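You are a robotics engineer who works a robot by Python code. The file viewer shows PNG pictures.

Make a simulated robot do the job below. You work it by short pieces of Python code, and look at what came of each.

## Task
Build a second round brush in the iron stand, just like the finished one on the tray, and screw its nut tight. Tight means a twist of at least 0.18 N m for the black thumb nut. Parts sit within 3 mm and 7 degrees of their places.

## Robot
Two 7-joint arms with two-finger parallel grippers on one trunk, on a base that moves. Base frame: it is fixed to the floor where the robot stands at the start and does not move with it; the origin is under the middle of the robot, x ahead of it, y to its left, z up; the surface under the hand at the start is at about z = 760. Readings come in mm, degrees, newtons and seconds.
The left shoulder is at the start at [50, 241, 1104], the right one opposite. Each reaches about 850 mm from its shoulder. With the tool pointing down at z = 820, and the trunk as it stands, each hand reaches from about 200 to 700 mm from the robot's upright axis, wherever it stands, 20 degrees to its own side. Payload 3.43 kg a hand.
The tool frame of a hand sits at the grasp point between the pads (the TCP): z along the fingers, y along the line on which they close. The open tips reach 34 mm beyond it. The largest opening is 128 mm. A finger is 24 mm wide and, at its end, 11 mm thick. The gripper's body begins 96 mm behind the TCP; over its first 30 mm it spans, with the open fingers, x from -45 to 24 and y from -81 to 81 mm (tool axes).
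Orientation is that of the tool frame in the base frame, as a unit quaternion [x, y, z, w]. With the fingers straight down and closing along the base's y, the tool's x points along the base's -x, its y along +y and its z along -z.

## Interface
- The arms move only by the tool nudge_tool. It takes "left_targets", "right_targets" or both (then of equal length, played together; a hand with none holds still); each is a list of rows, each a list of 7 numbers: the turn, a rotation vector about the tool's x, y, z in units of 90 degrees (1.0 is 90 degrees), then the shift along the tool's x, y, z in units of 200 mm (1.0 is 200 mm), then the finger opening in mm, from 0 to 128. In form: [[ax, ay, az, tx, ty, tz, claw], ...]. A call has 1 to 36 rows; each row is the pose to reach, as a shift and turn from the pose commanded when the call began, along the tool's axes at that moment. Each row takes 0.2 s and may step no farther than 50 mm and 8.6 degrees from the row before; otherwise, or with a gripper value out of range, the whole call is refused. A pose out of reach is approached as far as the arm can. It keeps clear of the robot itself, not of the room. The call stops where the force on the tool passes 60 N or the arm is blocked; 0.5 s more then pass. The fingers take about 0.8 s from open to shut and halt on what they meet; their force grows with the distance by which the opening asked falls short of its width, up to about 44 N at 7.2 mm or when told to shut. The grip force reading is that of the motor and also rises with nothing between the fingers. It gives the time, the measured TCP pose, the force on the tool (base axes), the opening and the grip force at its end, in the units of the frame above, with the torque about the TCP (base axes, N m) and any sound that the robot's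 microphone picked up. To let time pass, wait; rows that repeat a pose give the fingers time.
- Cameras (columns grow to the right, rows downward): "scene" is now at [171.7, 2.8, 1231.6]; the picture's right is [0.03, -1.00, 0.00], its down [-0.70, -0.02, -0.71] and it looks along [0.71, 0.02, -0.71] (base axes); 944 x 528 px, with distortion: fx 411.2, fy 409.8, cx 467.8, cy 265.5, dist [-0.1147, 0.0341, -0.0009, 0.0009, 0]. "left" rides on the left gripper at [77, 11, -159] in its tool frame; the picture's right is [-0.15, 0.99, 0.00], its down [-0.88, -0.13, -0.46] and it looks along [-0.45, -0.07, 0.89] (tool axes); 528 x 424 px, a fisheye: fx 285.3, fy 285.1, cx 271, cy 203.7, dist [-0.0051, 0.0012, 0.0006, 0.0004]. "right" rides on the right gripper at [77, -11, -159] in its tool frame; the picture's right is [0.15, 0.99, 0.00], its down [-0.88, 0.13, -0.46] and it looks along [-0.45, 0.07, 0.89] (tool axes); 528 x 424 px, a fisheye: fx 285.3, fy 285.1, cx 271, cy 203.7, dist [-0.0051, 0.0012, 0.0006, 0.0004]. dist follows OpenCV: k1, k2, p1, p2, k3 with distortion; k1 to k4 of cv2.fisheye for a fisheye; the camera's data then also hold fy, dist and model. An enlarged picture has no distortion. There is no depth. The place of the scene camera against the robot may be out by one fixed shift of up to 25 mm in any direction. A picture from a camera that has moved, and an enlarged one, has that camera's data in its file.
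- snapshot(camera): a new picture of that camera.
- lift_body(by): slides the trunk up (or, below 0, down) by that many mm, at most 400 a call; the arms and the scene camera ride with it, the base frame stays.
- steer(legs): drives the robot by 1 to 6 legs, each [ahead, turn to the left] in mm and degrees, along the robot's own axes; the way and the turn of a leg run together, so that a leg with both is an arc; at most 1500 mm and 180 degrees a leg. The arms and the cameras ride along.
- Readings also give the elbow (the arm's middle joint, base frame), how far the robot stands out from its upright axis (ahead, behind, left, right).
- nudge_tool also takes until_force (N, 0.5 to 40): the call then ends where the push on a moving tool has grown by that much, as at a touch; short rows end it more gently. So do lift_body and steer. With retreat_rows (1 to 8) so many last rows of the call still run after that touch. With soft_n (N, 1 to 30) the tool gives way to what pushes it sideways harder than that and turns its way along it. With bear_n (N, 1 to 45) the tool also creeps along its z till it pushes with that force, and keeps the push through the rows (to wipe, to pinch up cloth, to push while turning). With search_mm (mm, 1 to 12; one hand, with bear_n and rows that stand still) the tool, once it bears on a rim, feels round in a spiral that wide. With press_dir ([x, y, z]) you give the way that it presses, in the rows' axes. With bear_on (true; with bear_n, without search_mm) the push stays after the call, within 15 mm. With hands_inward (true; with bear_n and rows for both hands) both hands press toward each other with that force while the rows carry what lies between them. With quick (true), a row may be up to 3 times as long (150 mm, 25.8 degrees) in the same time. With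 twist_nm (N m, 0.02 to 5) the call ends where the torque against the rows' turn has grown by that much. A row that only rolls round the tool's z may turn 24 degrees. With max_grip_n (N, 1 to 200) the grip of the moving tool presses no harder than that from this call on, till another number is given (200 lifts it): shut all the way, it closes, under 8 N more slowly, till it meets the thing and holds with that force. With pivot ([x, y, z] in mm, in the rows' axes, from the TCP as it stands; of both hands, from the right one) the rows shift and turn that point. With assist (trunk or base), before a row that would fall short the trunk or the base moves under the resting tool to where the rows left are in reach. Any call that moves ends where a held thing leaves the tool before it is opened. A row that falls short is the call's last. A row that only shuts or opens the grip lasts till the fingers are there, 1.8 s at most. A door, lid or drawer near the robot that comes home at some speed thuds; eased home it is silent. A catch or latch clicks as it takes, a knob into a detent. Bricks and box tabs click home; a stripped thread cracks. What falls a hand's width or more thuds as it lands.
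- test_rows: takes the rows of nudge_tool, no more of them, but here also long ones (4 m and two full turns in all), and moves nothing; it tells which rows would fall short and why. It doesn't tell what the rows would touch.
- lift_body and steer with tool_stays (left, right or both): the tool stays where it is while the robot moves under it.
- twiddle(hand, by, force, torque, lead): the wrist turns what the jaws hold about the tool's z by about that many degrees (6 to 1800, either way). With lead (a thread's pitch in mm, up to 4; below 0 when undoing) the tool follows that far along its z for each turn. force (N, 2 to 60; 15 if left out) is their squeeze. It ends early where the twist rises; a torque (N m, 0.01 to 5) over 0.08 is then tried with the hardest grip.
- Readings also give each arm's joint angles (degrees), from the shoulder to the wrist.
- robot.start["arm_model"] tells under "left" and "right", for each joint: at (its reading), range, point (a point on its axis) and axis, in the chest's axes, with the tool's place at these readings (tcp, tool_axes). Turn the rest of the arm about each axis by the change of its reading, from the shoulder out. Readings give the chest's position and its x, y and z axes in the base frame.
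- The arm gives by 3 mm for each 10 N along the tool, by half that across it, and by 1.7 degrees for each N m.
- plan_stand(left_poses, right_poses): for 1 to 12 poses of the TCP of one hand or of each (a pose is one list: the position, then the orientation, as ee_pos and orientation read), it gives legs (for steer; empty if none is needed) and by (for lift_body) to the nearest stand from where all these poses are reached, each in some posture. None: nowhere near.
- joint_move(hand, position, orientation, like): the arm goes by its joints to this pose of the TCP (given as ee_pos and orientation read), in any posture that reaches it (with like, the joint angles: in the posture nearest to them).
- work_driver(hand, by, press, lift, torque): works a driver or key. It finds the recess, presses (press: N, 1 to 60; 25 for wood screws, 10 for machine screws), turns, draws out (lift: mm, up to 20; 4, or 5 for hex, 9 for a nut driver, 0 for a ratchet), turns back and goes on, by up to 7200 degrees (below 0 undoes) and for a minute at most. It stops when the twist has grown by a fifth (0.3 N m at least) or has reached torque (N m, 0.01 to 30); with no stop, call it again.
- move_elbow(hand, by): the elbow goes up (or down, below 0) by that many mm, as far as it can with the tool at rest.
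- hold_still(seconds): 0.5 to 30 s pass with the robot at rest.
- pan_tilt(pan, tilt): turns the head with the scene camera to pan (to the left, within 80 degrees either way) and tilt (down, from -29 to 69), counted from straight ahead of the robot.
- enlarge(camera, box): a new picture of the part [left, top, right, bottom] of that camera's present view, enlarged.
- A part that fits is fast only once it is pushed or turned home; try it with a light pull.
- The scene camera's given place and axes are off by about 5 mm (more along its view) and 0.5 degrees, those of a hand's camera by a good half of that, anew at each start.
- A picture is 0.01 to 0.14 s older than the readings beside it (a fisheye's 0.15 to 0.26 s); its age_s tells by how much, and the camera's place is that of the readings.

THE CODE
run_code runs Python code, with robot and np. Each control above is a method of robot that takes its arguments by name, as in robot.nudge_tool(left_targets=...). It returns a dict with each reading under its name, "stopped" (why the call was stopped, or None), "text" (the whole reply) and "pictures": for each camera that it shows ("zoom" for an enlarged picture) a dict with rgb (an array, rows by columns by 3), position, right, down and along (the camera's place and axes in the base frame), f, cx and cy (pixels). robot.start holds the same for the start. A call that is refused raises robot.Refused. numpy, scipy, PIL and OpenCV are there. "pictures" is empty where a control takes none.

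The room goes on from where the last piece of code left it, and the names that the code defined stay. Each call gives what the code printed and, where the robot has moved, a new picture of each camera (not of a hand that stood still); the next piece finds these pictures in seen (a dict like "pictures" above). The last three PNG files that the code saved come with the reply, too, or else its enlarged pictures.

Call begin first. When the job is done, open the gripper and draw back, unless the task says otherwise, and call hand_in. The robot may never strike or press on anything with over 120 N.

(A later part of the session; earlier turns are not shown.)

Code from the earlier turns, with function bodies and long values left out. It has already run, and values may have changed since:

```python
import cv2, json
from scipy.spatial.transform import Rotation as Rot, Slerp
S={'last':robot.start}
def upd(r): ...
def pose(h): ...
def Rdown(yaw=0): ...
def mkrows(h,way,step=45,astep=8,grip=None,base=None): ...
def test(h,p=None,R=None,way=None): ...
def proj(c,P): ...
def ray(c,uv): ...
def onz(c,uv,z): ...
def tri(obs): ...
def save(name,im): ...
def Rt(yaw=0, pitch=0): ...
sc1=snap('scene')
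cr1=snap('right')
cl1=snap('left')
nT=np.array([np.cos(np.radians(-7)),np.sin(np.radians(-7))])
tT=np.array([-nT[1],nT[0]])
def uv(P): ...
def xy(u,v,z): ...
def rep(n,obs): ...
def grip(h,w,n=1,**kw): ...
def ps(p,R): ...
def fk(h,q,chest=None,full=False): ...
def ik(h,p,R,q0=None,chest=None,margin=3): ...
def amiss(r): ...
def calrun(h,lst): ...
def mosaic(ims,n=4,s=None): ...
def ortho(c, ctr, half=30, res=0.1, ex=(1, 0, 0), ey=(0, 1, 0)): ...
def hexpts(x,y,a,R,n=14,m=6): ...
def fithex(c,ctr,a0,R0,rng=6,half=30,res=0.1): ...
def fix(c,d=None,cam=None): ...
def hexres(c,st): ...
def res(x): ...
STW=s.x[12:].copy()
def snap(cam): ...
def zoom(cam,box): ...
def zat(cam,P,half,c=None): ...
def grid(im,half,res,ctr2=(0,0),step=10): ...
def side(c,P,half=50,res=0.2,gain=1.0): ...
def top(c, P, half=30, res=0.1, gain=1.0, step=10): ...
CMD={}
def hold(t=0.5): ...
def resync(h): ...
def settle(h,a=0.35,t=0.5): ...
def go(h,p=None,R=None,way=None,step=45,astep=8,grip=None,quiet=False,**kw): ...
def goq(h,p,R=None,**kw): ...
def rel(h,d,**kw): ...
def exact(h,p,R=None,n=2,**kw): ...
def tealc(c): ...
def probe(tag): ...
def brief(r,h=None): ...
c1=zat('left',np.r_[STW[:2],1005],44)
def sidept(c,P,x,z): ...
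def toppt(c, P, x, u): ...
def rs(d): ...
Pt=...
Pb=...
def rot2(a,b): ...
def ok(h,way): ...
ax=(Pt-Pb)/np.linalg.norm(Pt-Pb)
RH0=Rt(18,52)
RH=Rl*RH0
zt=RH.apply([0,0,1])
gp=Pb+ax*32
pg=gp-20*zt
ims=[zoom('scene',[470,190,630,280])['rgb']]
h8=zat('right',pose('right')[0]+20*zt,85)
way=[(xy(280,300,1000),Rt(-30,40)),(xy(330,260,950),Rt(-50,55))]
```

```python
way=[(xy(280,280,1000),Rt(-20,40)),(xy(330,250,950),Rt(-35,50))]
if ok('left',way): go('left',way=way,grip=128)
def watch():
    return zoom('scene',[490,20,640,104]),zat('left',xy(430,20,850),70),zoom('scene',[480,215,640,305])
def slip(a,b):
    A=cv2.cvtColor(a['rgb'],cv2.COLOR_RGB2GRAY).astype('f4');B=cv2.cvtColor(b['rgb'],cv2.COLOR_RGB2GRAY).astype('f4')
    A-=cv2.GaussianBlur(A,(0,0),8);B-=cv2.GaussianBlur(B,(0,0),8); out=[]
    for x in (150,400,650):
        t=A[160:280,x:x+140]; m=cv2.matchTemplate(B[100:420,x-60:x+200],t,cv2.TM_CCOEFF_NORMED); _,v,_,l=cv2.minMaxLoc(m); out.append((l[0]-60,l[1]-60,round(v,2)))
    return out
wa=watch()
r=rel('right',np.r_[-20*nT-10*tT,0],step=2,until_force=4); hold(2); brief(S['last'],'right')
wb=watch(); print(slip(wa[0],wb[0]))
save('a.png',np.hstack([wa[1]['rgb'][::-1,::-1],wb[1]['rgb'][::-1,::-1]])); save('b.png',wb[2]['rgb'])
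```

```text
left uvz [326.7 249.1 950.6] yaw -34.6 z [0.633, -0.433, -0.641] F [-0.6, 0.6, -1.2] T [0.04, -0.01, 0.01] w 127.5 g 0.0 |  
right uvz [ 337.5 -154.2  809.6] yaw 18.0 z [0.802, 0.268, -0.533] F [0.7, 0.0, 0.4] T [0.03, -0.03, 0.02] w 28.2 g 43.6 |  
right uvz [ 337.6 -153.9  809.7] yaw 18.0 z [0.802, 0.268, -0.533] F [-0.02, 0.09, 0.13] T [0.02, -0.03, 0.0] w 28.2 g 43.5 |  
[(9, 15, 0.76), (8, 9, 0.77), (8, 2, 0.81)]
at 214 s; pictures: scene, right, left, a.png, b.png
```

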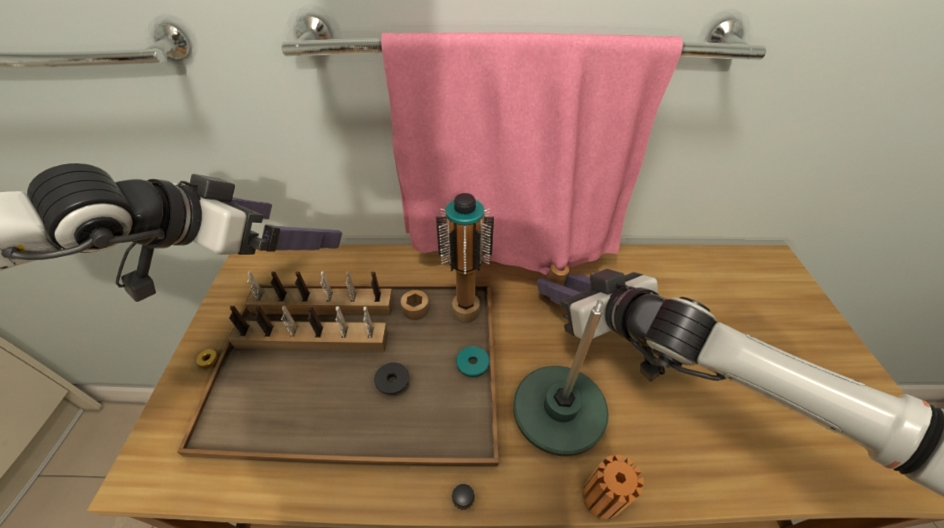

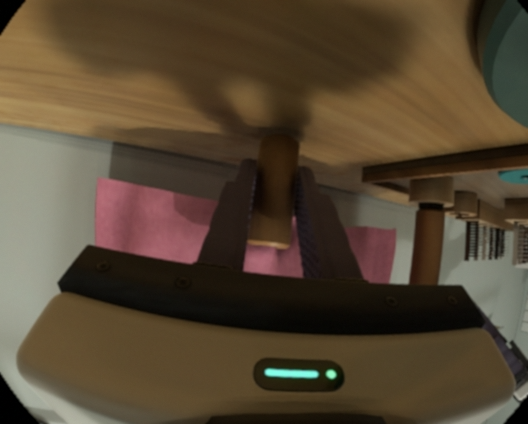

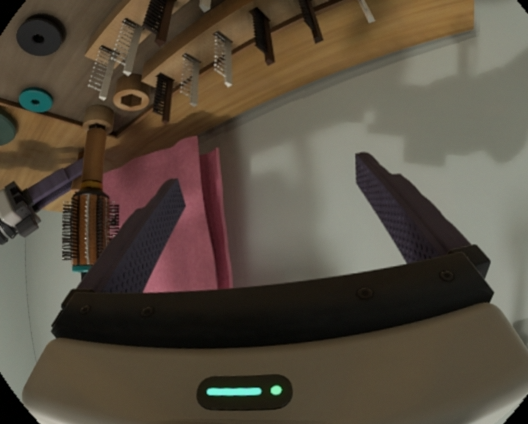

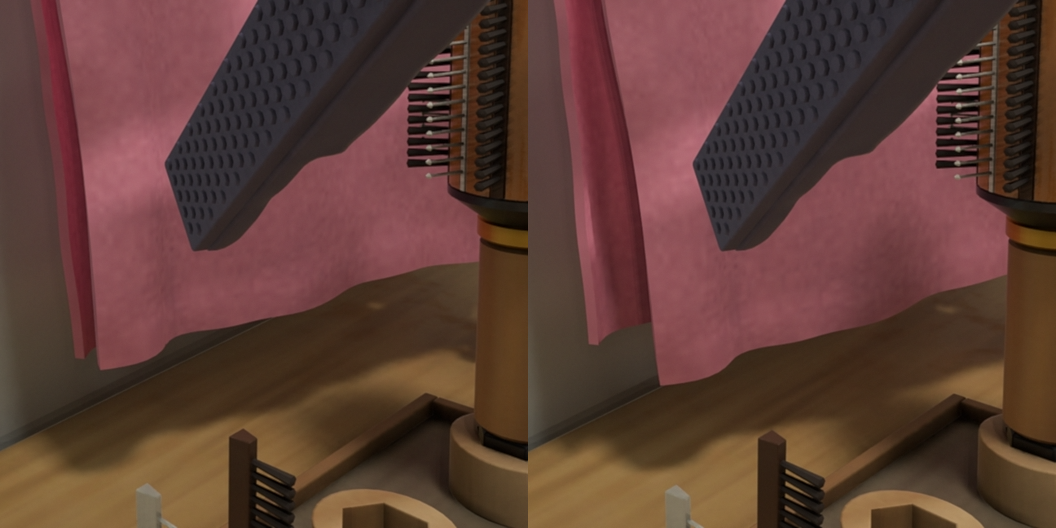

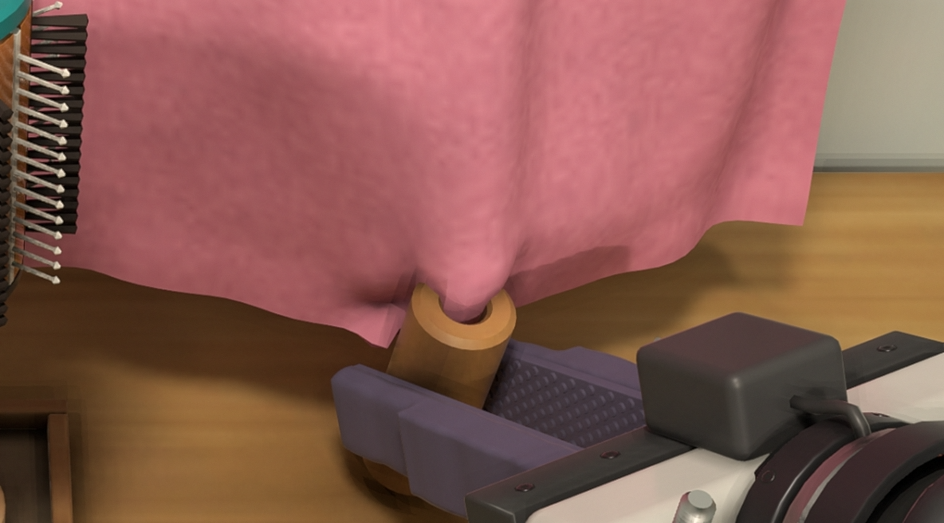

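```python
go('right',xy(385,-135,835),RH,step=6,until_force=5)
way=[(xy(320,230,1060),Rt(-35,50))]
if ok('left',way): go('left',way=way)
cl=snap('left'); sc=snap('scene')
e1=zat('left',xy(430,100,1080),90,cl); e2=zoom('scene',[300,10,560,156])
save('a.png',e1['rgb']); save('b.png',e2['rgb'])
```

```text
right uvz [ 385.1 -135.8  834.3] yaw 18.0 z [0.803, 0.267, -0.532] F [0.3, -0.1, -0.4] T [-0.01, 0.01, 0.01] w 28.2 g 44.1 |  
left uvz [ 319.5  229.6 1060.7] yaw -34.5 z [0.634, -0.431, -0.642] F [-0.1, 0.0, 0.4] T [-0.03, -0.01, -0.01] w 127.5 g 0.1 |
at 219 s; pictures: scene, right, left, a.png, b.png
```

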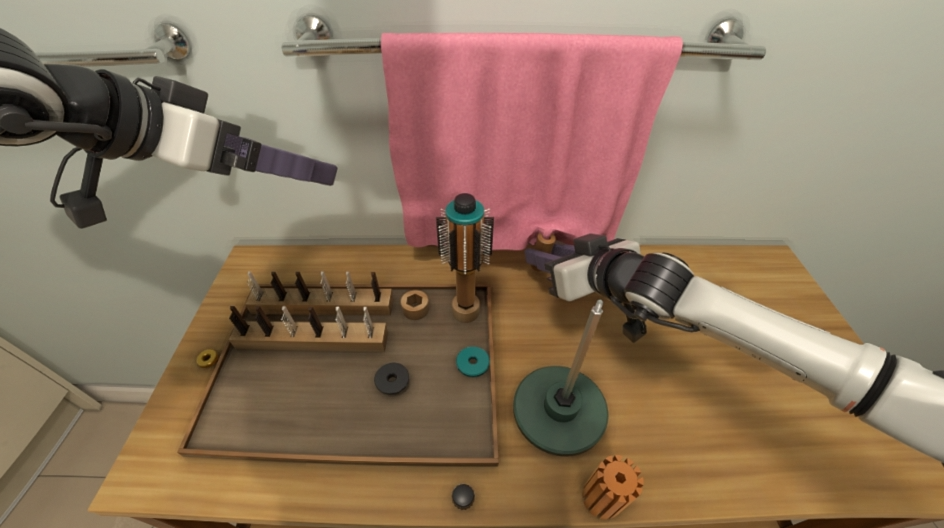

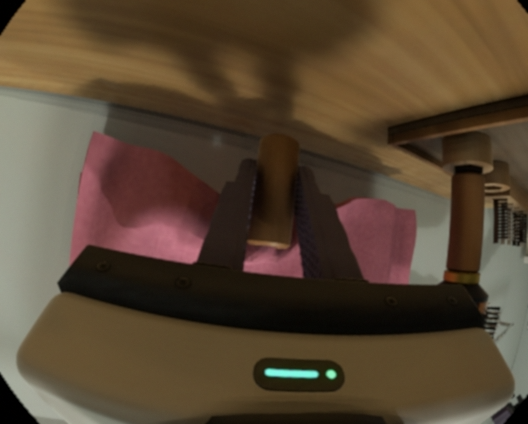

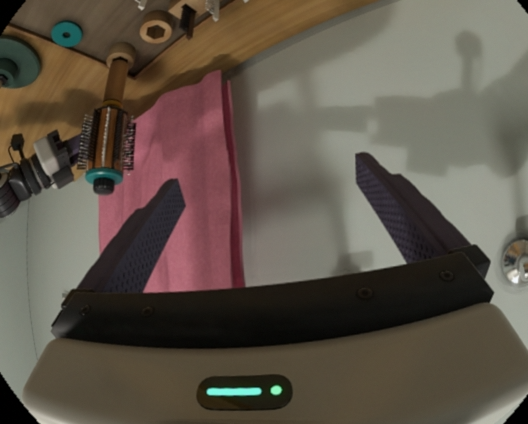

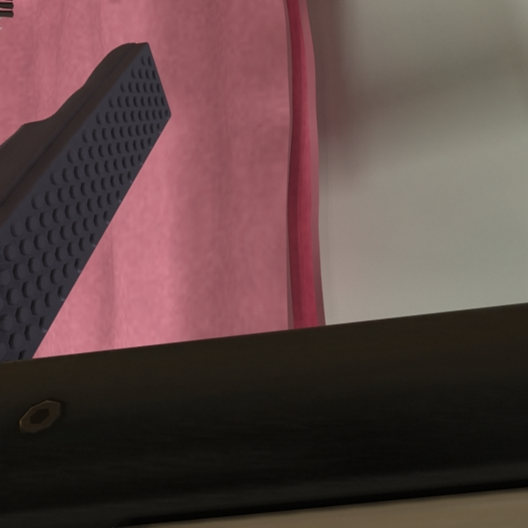

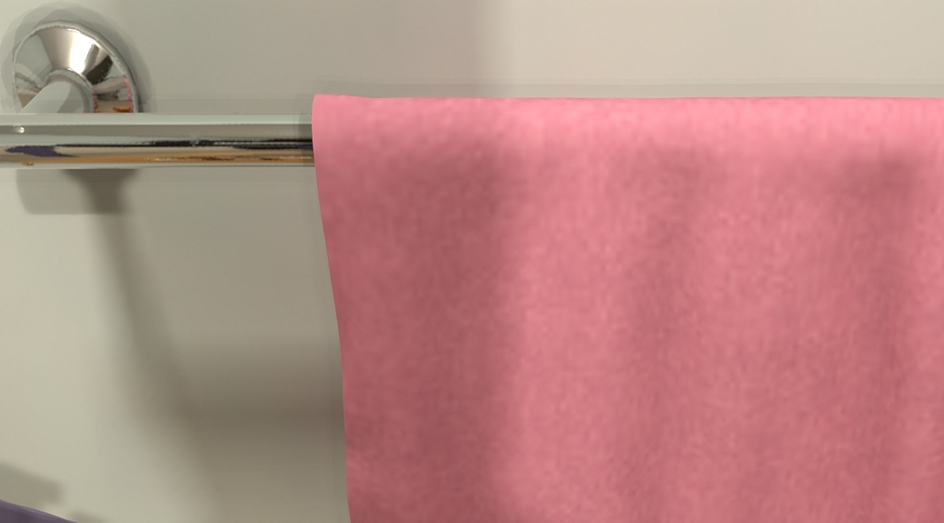

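```python
def onplane(c,q,p0,n):
    d=ray(c,q); return c['position']+d*np.dot(p0-c['position'],n)/np.dot(d,n)
n=np.cross(ray(e2,(338,330)),ray(e2,(350,520)))
for q in [(287,200),(288,320),(290,60),(319,200)]: print(q,uv(onplane(e1,q,e2['position'],n)))
for u_ in (425,435,445): print('rail',uv(onplane(e2,(200,141),xy(u_,0,0),np.r_[nT,0])))
cr1['cam']='right'; cl1['cam']='left'; sc1['cam']='scene'
rep('rail L end',[(fix(cr1),(477,252)),(fix(cl1),(319,231)),(fix(sc1),(383,35)),(sc,(283,49))])
rep('rail R end',[(fix(cr1),(222,214)),(fix(sc1),(801,57)),(sc,(765,51))])
rep('mount L',[(fix(cl1),(310,239)),(fix(sc1),(405,21)),(sc,(313,30))])
rep('mount L2',[(cl,(520,260)),(sc,(171,41))])
print(uv(onz(sc,(700,244),762.5)))
```

```text
(287, 200) [ 427.31  104.65 1063.95]
(288, 320) [ 426.21  100.41 1116.45]
(290, 60) [431.23 110.41 997.77]
(319, 200) [ 446.72  107.89 1064.03]
rail [ 425.    142.72 1153.26]
rail [ 435.    145.48 1150.33]
rail [ 445.    148.24 1147.39]
rail L end [ 848.14  132.59 1146.71] uv [ 444.66  234.96 1146.71] [5.89, 5.38, 5.43, 1.66]
rail R end [ 765.07 -480.76 1150.95] uv [ 436.96 -383.93 1150.95] [8.48, 4.62, 3.93]
mount L [ 906.81  100.27 1152.39] uv [ 506.83  210.04 1152.39] [1.31, 0.73, 1.12]
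mount L2 [ 935.46  310.05 1145.23] uv [ 509.7   421.74 1145.23] [3.09, 3.09]
[ 498.68 -477.69  762.5 ]
at 219 s; pictures: none, as the robot has not moved
```

```python
RZ180=Rot.from_euler('z',180,degrees=True)
for nm,R in (('camdown',Rt(-62,70)),('camup',Rt(-62,70)*RZ180)):
    for q0 in (S['last']['left_joint angles'],np.r_[S['last']['left_joint angles'][:6],20]):
        q,e=ik('left',xy(425,98,1000),R,q0); print(nm,q.round(0),round(e,1))
print(S['last']['left_joint angles'], S['last']["left joints allow a turn about the tool's z of"])
Rp=Rt(-62,70)*RZ180
R1=Rt(-35,50)
way=[(xy(270,260,1050),R1),(None,R1*Rot.from_euler('z',-90,degrees=True)),(None,R1*Rot.from_euler('z',-180,degrees=True)),(xy(380,220,1010),Rp),(xy(422,170,1000),Rp),(xy(425,98,1000),Rp)]
print(ok('left',way))
```

```text
camdown [ 100.   28. -136.   65. -135.  -29. -119.] 0.0
camdown [ 71.  36. -78.  65. -47.  30. 117.] 0.0
camup [ 70.  35. -75.  65. -50.  31. -62.] 0.0
camup [ 65.  34. -65.  65. -61.  34. -57.] 0.0
[87.3, 63.5, -83.1, 108.5, -108.1, 47.5, -156.1] [10.0, -360.0]
True
at 219 s; pictures: scene
```

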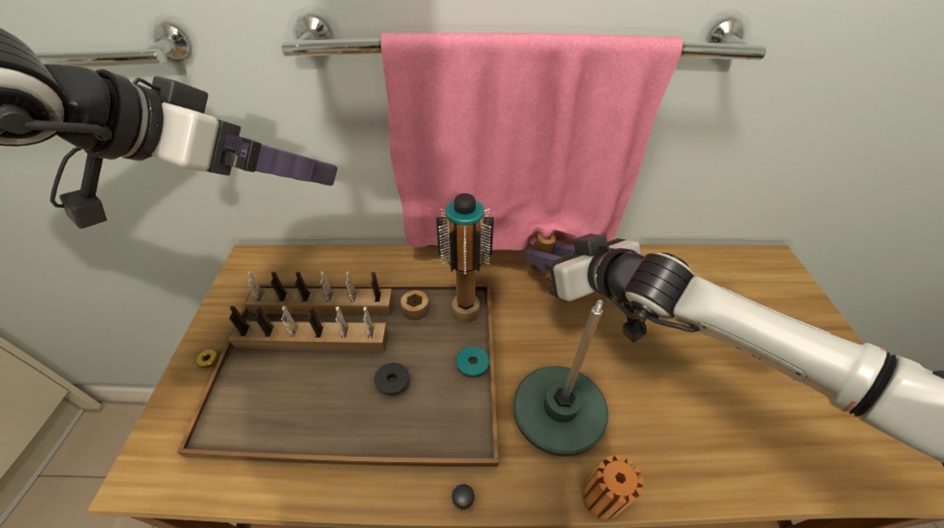

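```python
go('left',way=way[:3],grip=70,quiet=True)
go('left',way=way[3:5],step=20,until_force=6)
print(S['last']['left_joint angles'],uv(np.array(S['last']['left_elbow'])))
```

```text
left uvz [ 421.1  169.9 1000. ] yaw 118.3 z [0.445, -0.826, -0.346] F [-0.2, 0.1, -0.2] T [0.01, -0.02, -0.03] w 69.9 g 0.1 |  
[63.4, 40.1, -61.7, 63.4, -54.3, 41.0, -65.0] [   3.13  427.8  1090.  ]
at 233 s; pictures: scene, left
```

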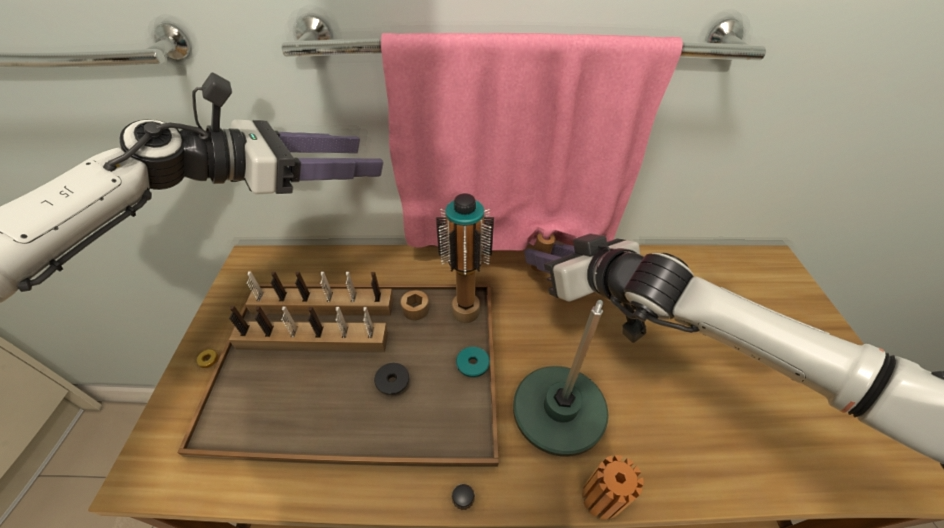

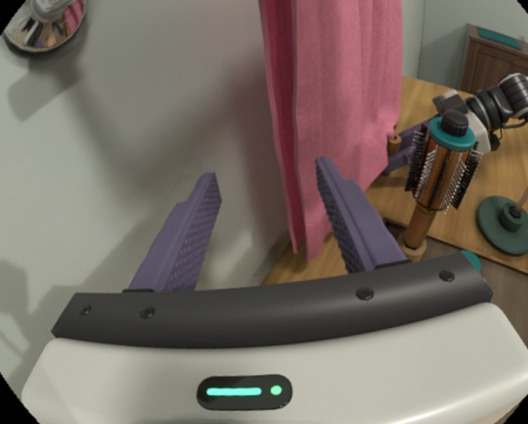

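```python
r=go('left',xy(423,100,1000),Rp,step=8,until_force=4)
c=snap('left'); save('a.png',c['rgb'])
if not r['stopped']: grip('left',0)
```

```text
left uvz [421.4  99.6 999.8] yaw 118.3 z [0.445, -0.826, -0.346] F [-0.2, 0.3, 0.0] T [-0.01, 0.01, 0.0] w 69.9 g 0.1 |  
left uvz [ 421.5   99.4 1000. ] yaw 118.3 z [0.446, -0.825, -0.347] F [0.07, -0.14, 0.37] T [0.03, -0.01, 0.03] w 5.0 g 43.8 |
at 237 s; pictures: scene, left, a.png
```

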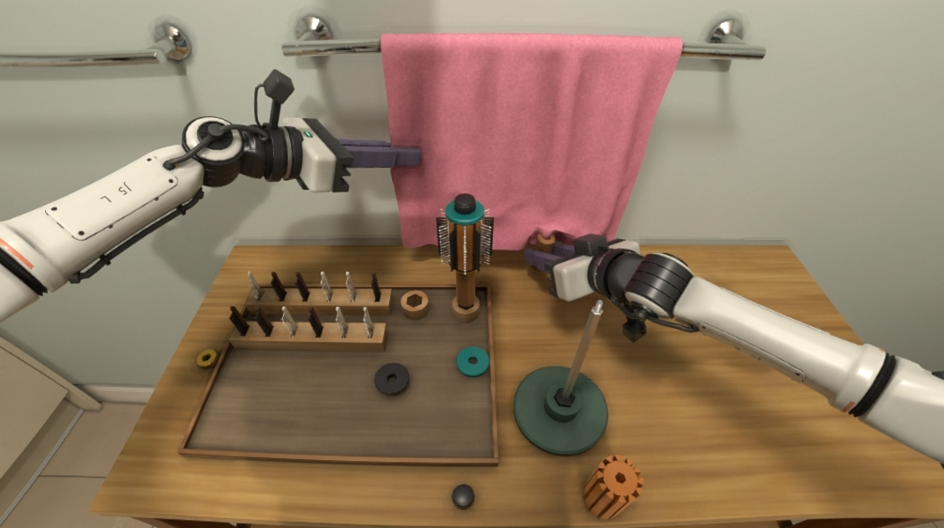

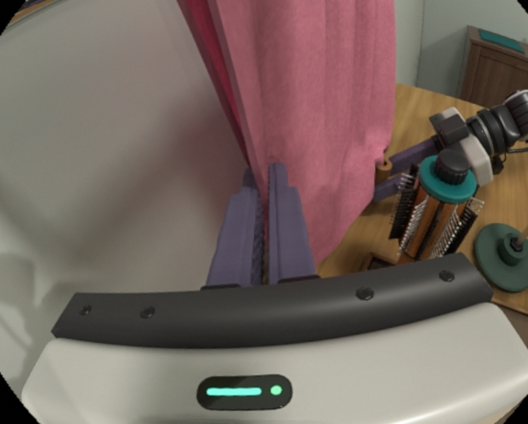

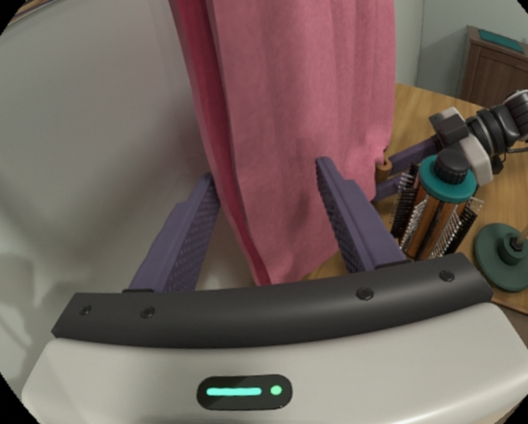

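```python
hold(1); f0=(np.array(S['last']['left_mean force']),np.array(S['last']['right_mean force']))
p,R=CMD['right']; topT=R.inv().apply(Pt-pg)
R2=R*Rot.from_euler('z',-28,degrees=True); p2=p+R.apply(topT)-R2.apply(topT)
print(topT,uv(p2),S['last']['right_joint angles'])
if ok('right',[(p2,R2),(p2+np.r_[-50*tT,0],R2)]):
    go('right',p2,R2,astep=4,until_force=5)
    ims=[]
    for i in range(3):
        r=rel('right',np.r_[-12*tT,0],step=2,until_force=5,quiet=True); hold(1); print(uv(pose('right')[0]),S['last']['left_mean force']-f0[0],S['last']['right_mean force']-f0[1])
        ims.append(zoom('scene',[480,200,620,279])['rgb'][50:450,150:850])
        if r['stopped']: break
    save('a.png',np.vstack(ims))
```

```text
[-31.53  -0.    -4.63] [ 393.05 -147.62  837.96] [47.7, 35.6, -68.4, 81.7, -154.7, 27.3, -140.8]
right uvz [ 392.1 -148.7  838. ] yaw 33.7 z [0.804, 0.268, -0.53] F [-0.8, 0.4, 0.5] T [-0.03, -0.01, -0.02] w 28.2 g 44.5 |  
[ 391.48 -159.35  838.2 ] [-0.38 -0.33  0.08] [ 0.1   0.17 -0.06]
[ 391.56 -172.33  836.9 ] [-0.22 -0.25 -0.16] [0.16 0.25 0.12]
[ 392.01 -183.36  836.9 ] [-0.38 -0.77 -0.03] [0.17 0.36 0.15]
at 250 s; pictures: scene, right, a.png
```

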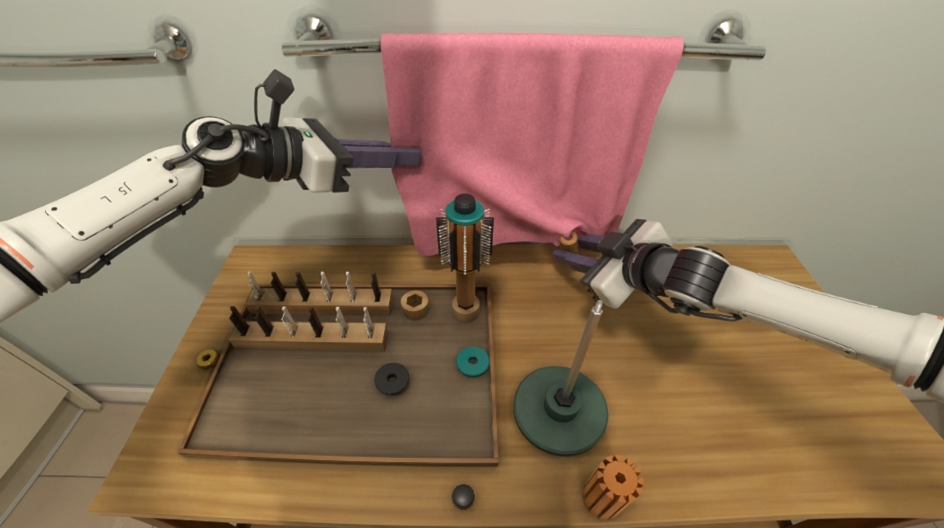

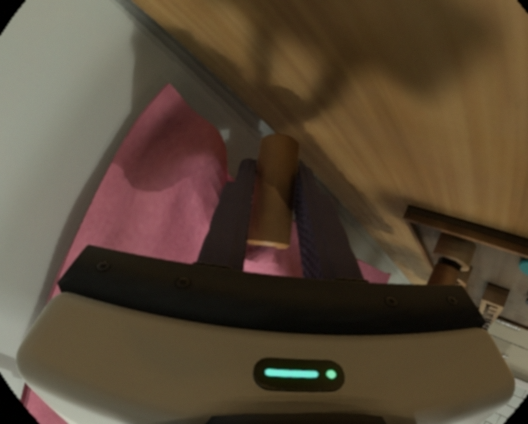

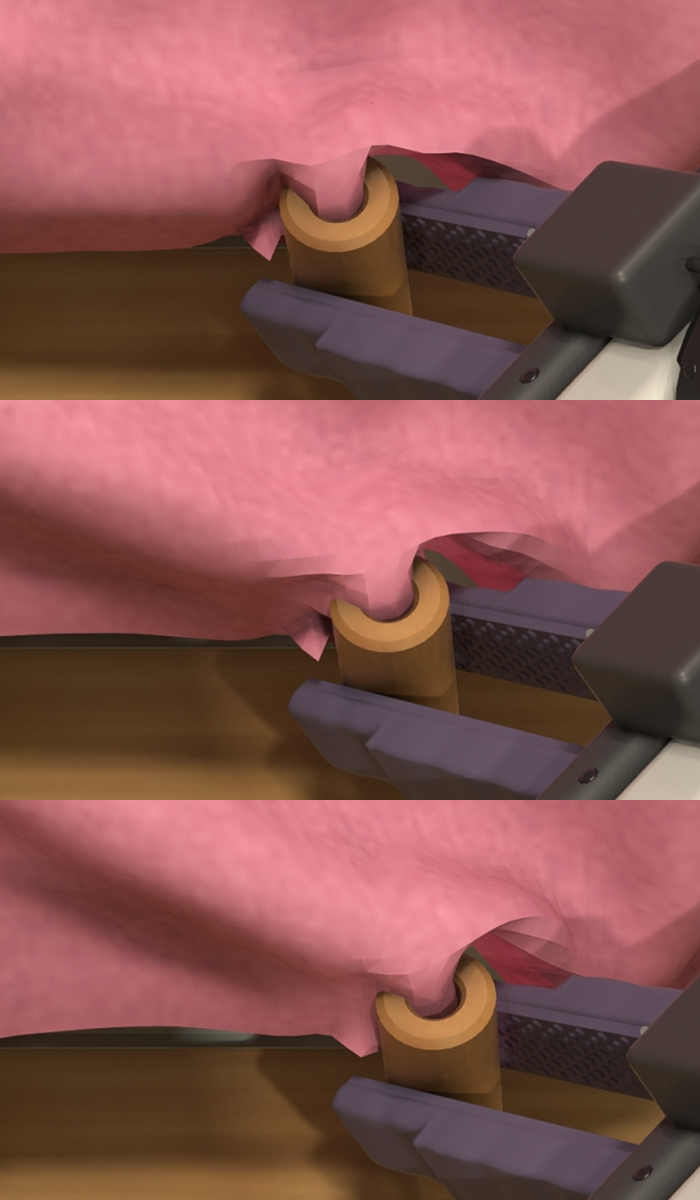

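```python
ims=[]
for i in range(3):
    r=rel('right',np.r_[-9*tT,-3],step=2,until_force=5,quiet=True); hold(1); print(uv(pose('right')[0]),S['last']['left_mean force']-f0[0],S['last']['right_mean force']-f0[1],S['last']['left_width'])
    ims.append(zoom('scene',[510,200,650,279])['rgb'][50:450,150:850])
    if r['stopped']: break
save('a.png',np.vstack(ims))
```

```text
[ 392.47 -191.26  834.  ] [-0.35 -0.98 -0.34] [0.44 0.48 0.36] 5.0
[ 391.35 -201.78  831.1 ] [-0.41 -0.86 -0.46] [0.09 0.66 0.27] 5.0
[ 391.28 -210.25  829.1 ] [-0.29 -1.3  -0.55] [0.38 1.03 0.79] 5.0
at 258 s; pictures: scene, right, a.png
```

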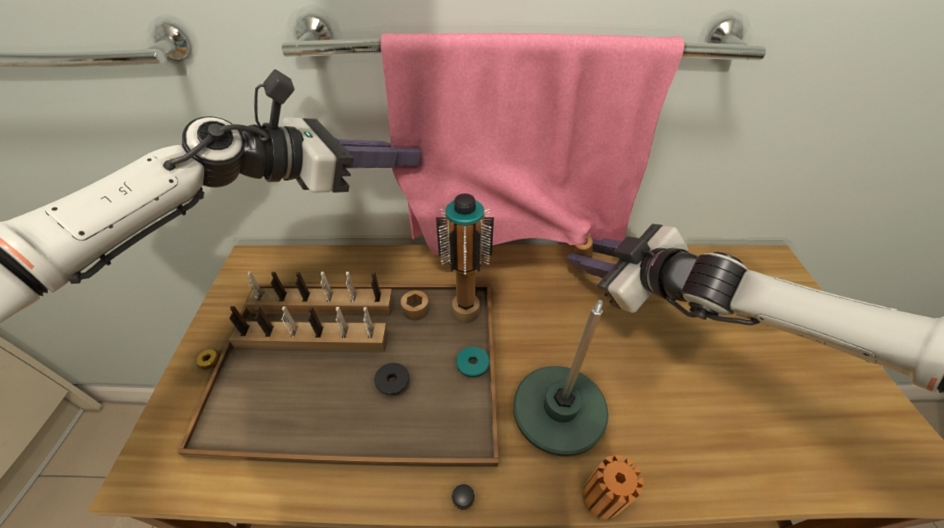

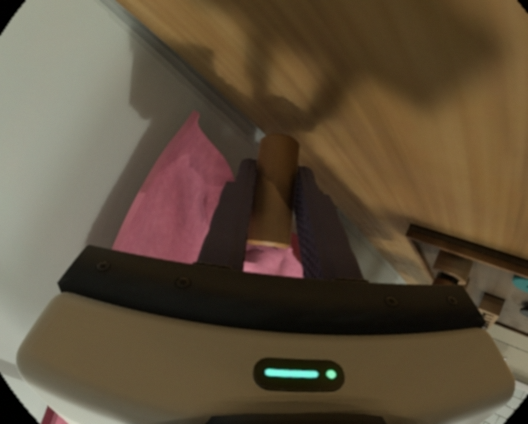

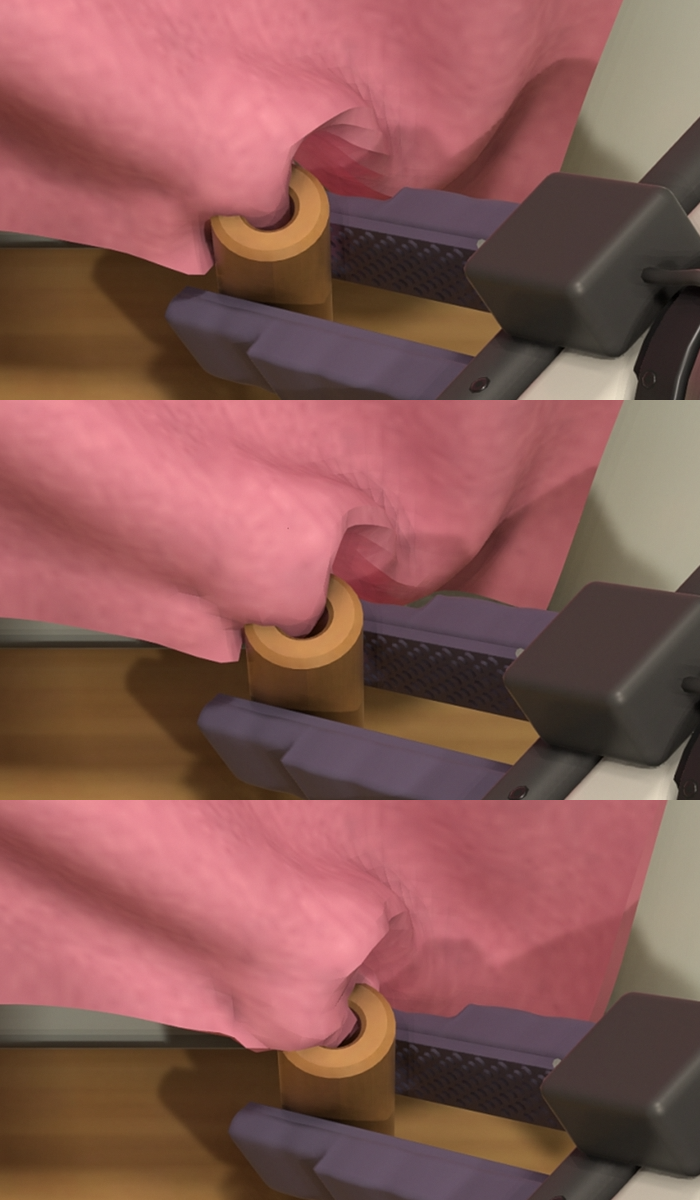

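```python
ims=[]
for i in range(3):
    r=rel('right',np.r_[-7*tT,-4],step=2,until_force=5,quiet=True); hold(1.5); fl=S['last']['left_mean force']-f0[0]; print(uv(pose('right')[0]),fl,S['last']['right_mean force']-f0[1],S['last']['left_width'])
    ims.append(zoom('scene',[520,200,660,279])['rgb'][50:450,150:850])
    if r['stopped'] or np.linalg.norm(fl)<0.6: break
save('a.png',np.vstack(ims))
```

```text
[ 391.24 -218.11  823.7 ] [-0.62 -1.39 -0.3 ] [0.53 1.56 0.74] 5.0
[ 392.03 -223.76  820.2 ] [-0.66 -1.15 -0.51] [0.04 1.25 0.61] 5.0
[ 392.08 -231.51  817.  ] [-0.32 -0.37 -0.01] [0.19 0.1  0.16] 5.0
at 270 s; pictures: scene, right, a.png
```

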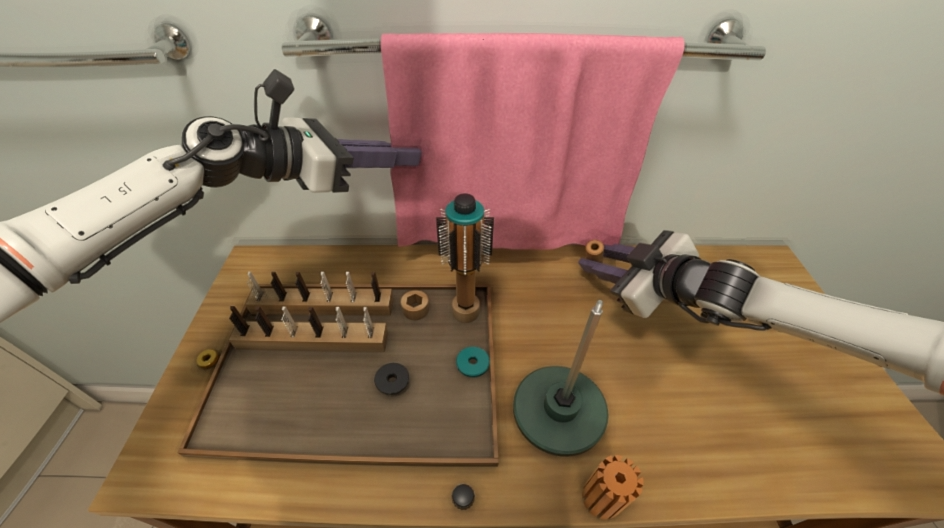

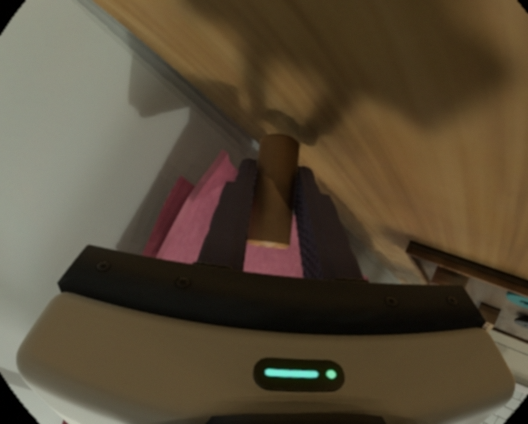

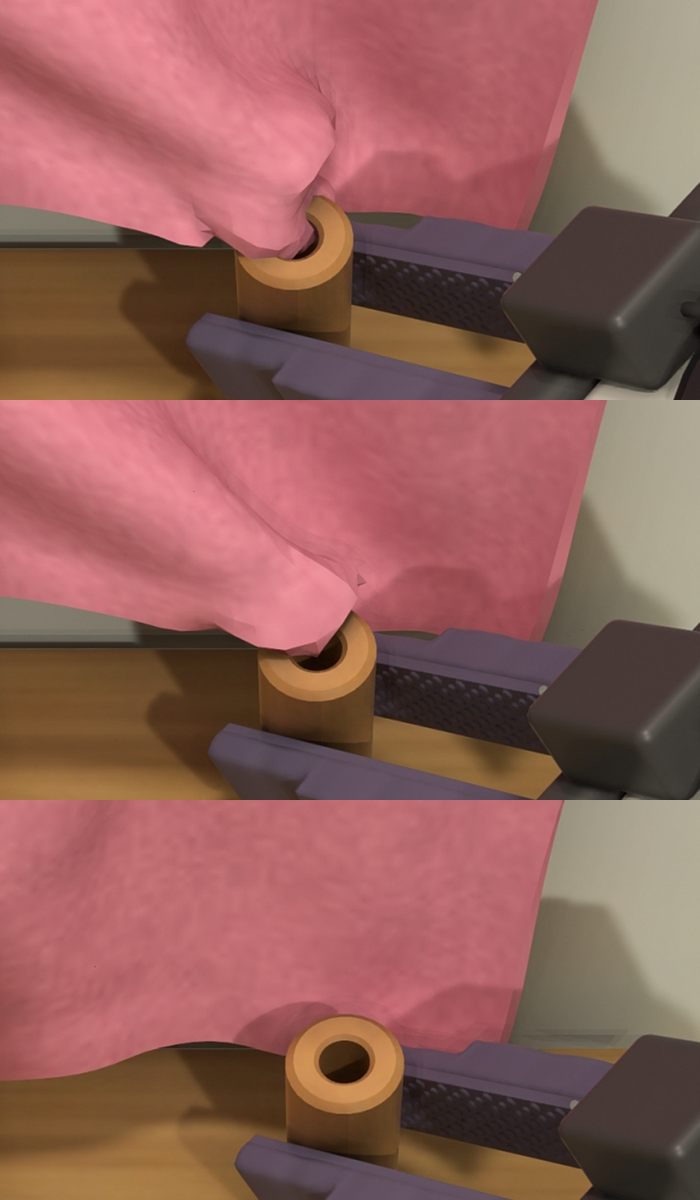

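```python
go('right',way=[(xy(340,-250,825),None),(xy(320,-260,870),RH0)],step=15)
grip('left',70,max_grip_n=200)
hold(1)
go('left',way=[(xy(421,180,1000),Rp),(xy(330,230,1020),Rp)],step=12,until_force=4)
hold(2)
print(slip(wa[0],zoom('scene',[490,20,640,104])))
```

```text
right uvz [ 319.9 -260.3  869.8] yaw 17.7 z [0.753, 0.242, -0.612] F [-0.2, -0.6, 0.4] T [0.01, 0.01, 0.01] w 28.2 g 43.9 |  
left uvz [422.2  98.3 999.5] yaw 118.3 z [0.446, -0.825, -0.347] F [-0.32, 0.2, 0.09] T [0.01, -0.01, 0.01] w 69.7 g 0.1 |  
left uvz [ 327.5  229.3 1019.3] yaw 118.6 z [0.449, -0.823, -0.347] F [-0.3, 0.0, -0.3] T [0.02, 0.02, -0.02] w 69.7 g 0.2 |  
[(3, 16, 0.64), (7, 1, 0.76), (11, 3, 0.77)]
at 285 s; pictures: scene, right, left, 456_zoom.png
```

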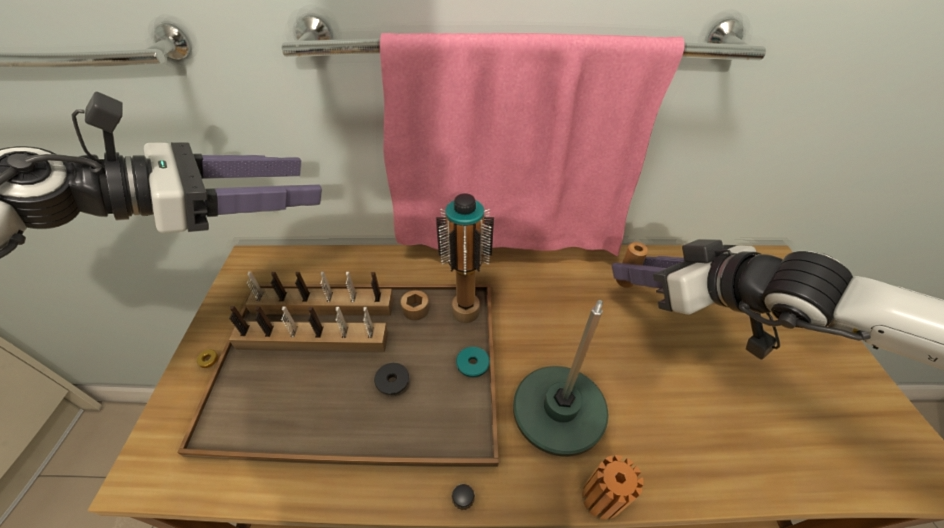

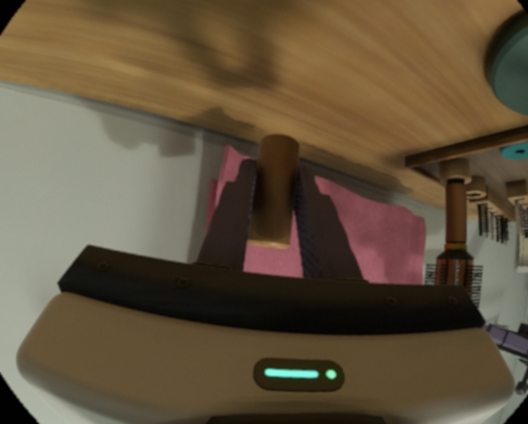

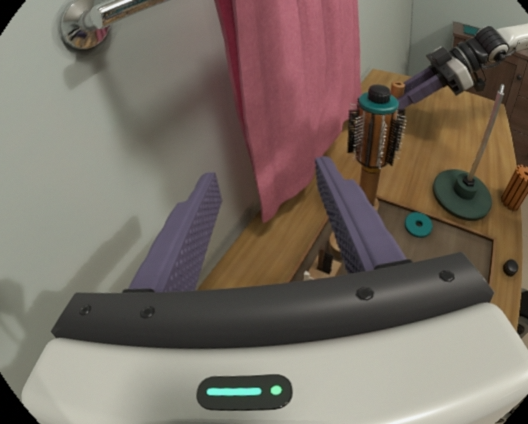

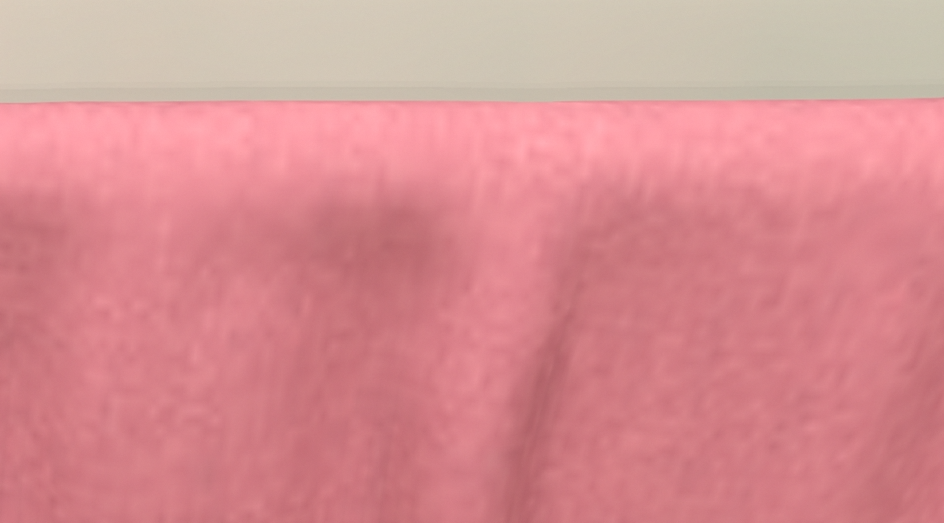

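```python
tip=xy(147.5,-131.3,1005.5)
Ro=Rt(-70,85)*RZ180
way=[(xy(200,110,1000),Ro)]
if ok('left',way): go('left',way=way,grip=128)
RH1=Rt(35,52); botT=RH.inv().apply(Pb-ax*1.5-pg); botT[1]=0; print(botT)
pa=tip+[0,0,12]-RH1.apply(botT)
way=[(xy(300,-260,1080),RH1),(pa+[0,0,15],RH1),(pa,RH1)]
print(ok('right',way+[(pa-[0,0,210],RH1)]))
go('right',way=way,step=25); print(settle('right'))
a=zat('right',tip+[0,0,35],90); b=zat('left',tip+[0,0,35],50)
save('a.png',np.hstack([side(a,tip+[0,0,40],55,.16,1.3),side(b,tip+[0,0,40],55,.16,1.3)])); print(uv(a['position']),uv(b['position']))
```

```text
left uvz [199.2 109.  998.7] yaw 110.0 z [0.341, -0.936, -0.088] F [-0.7, 0.9, -0.8] T [0.0, 0.03, 0.03] w 128.1 g 0.0 |  
[26.4   0.   40.62]
right hand would fall short: row 3, 4, 5, 6, 8, 9, 10 (row 3: joint 7 at its end (1 is at the shoulder); short by 35.0 mm and 4.0 degrees; another posture of the arm reaches the last pose; with assist the robot looks for a place from which the rows are in reach)
False
right uvz [ 308.2 -259.4  980.1] yaw 26.8 z [0.703, 0.355, -0.617] F [0.1, 0.0, 0.4] T [0.0, 0.0, -0.01] w 28.2 g 43.4 |  {'right hand out of reach, approached as far as the arm can': 'row 5 (row 5: joint 7 at its end (1 is at the shoulder); short by 6.0 mm and 0.0 degrees)'}
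(array([-1.4, -2. ,  0.5]), array([-0.1 , -0.02, -0.05]))
[ 171.84 -369.11 1018.99] [ 120.16  235.07 1088.91]
at 289 s; pictures: scene, right, left, a.png
```

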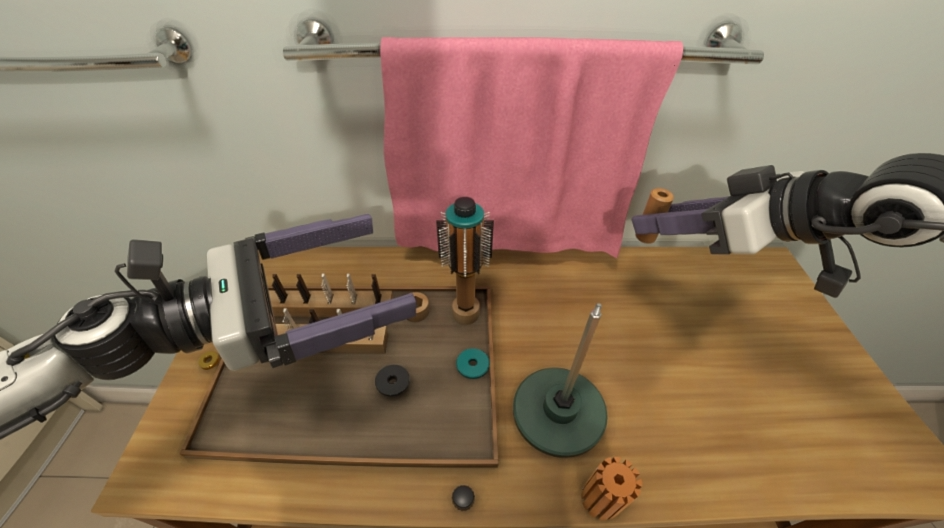

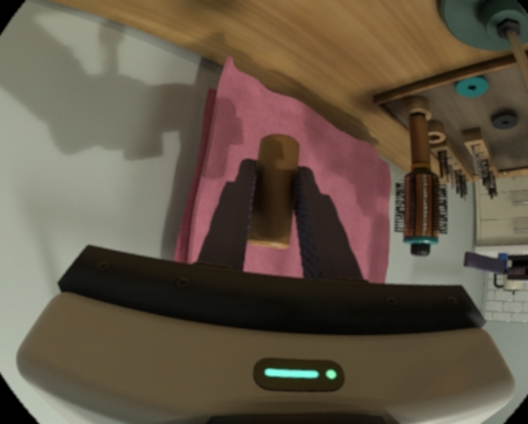

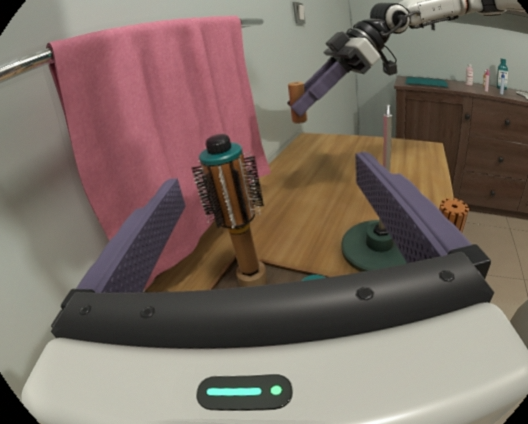

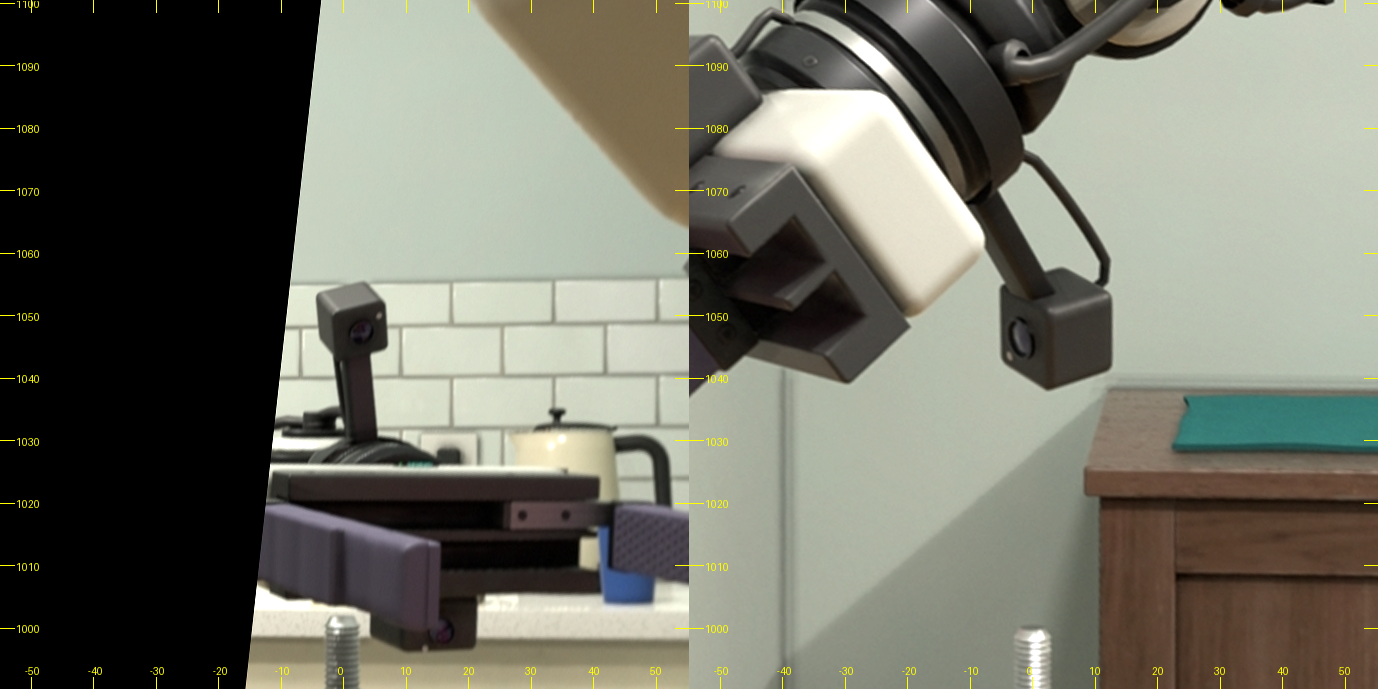

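```python
b2=zat('left',np.r_[STW[:2],800],44); s2=zat('scene',np.r_[STW[:2],815],44)
save('a.png',side(b2,np.r_[STW[:2],795],40,.16,1.5)); save('b.png',s2['rgb'])
rep('tip',[(a,sidept(a,tip+[0,0,40],-0.2,1002)),(b,sidept(b,tip+[0,0,40],-0.2,1000.3)),(c1,proj(c1,xy(147.6,-131.3,1005))[0])])
for yaw in (0,10,20,30):
    R=Rt(yaw,52); pa=tip+[0,0,12]-R.apply(botT)
    print(yaw,ok('right',[(xy(280,-260,1080),Rt(5,52)),(pa+[0,0,15],R),(pa,R),(pa-[0,0,210],R)]))
```

```text
tip [ 508.99 -194.32 1001.35] uv [ 147.88 -130.84 1001.35] [0.88, 0.94, 0.92]
right hand would fall short: row 5, 6, 7, 8, 9, 10, 11 (row 5: joint 4 at its end (1 is at the shoulder); short by 18.0 mm and 0.0 degrees; another posture of the arm reaches the last pose; with assist the robot looks for a place from which the rows are in reach)
0 False
right hand would fall short: row 5, 6, 7, 8, 9, 10, 11 (row 5: joint 4 at its end (1 is at the shoulder); short by 14.0 mm and 0.0 degrees; another posture of the arm reaches the last pose; with assist the robot looks for a place from which the rows are in reach)
10 False
right hand would fall short: row 6, 7, 8, 9, 10, 11 (row 6: joint 4 at its end (1 is at the shoulder); short by 50.0 mm and 4.0 degrees; another posture of the arm reaches the last pose; with assist the robot looks for a place from which the rows are in reach)
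20 False
right hand would fall short: row 6, 7, 8, 9 (row 6: joint 4 at its end (1 is at the shoulder); short by 25.0 mm and 3.0 degrees; another posture of the arm reaches the last pose; with assist the robot looks for a place from which the rows are in reach)
30 False
at 289 s; pictures: scene, a.png, b.png
```

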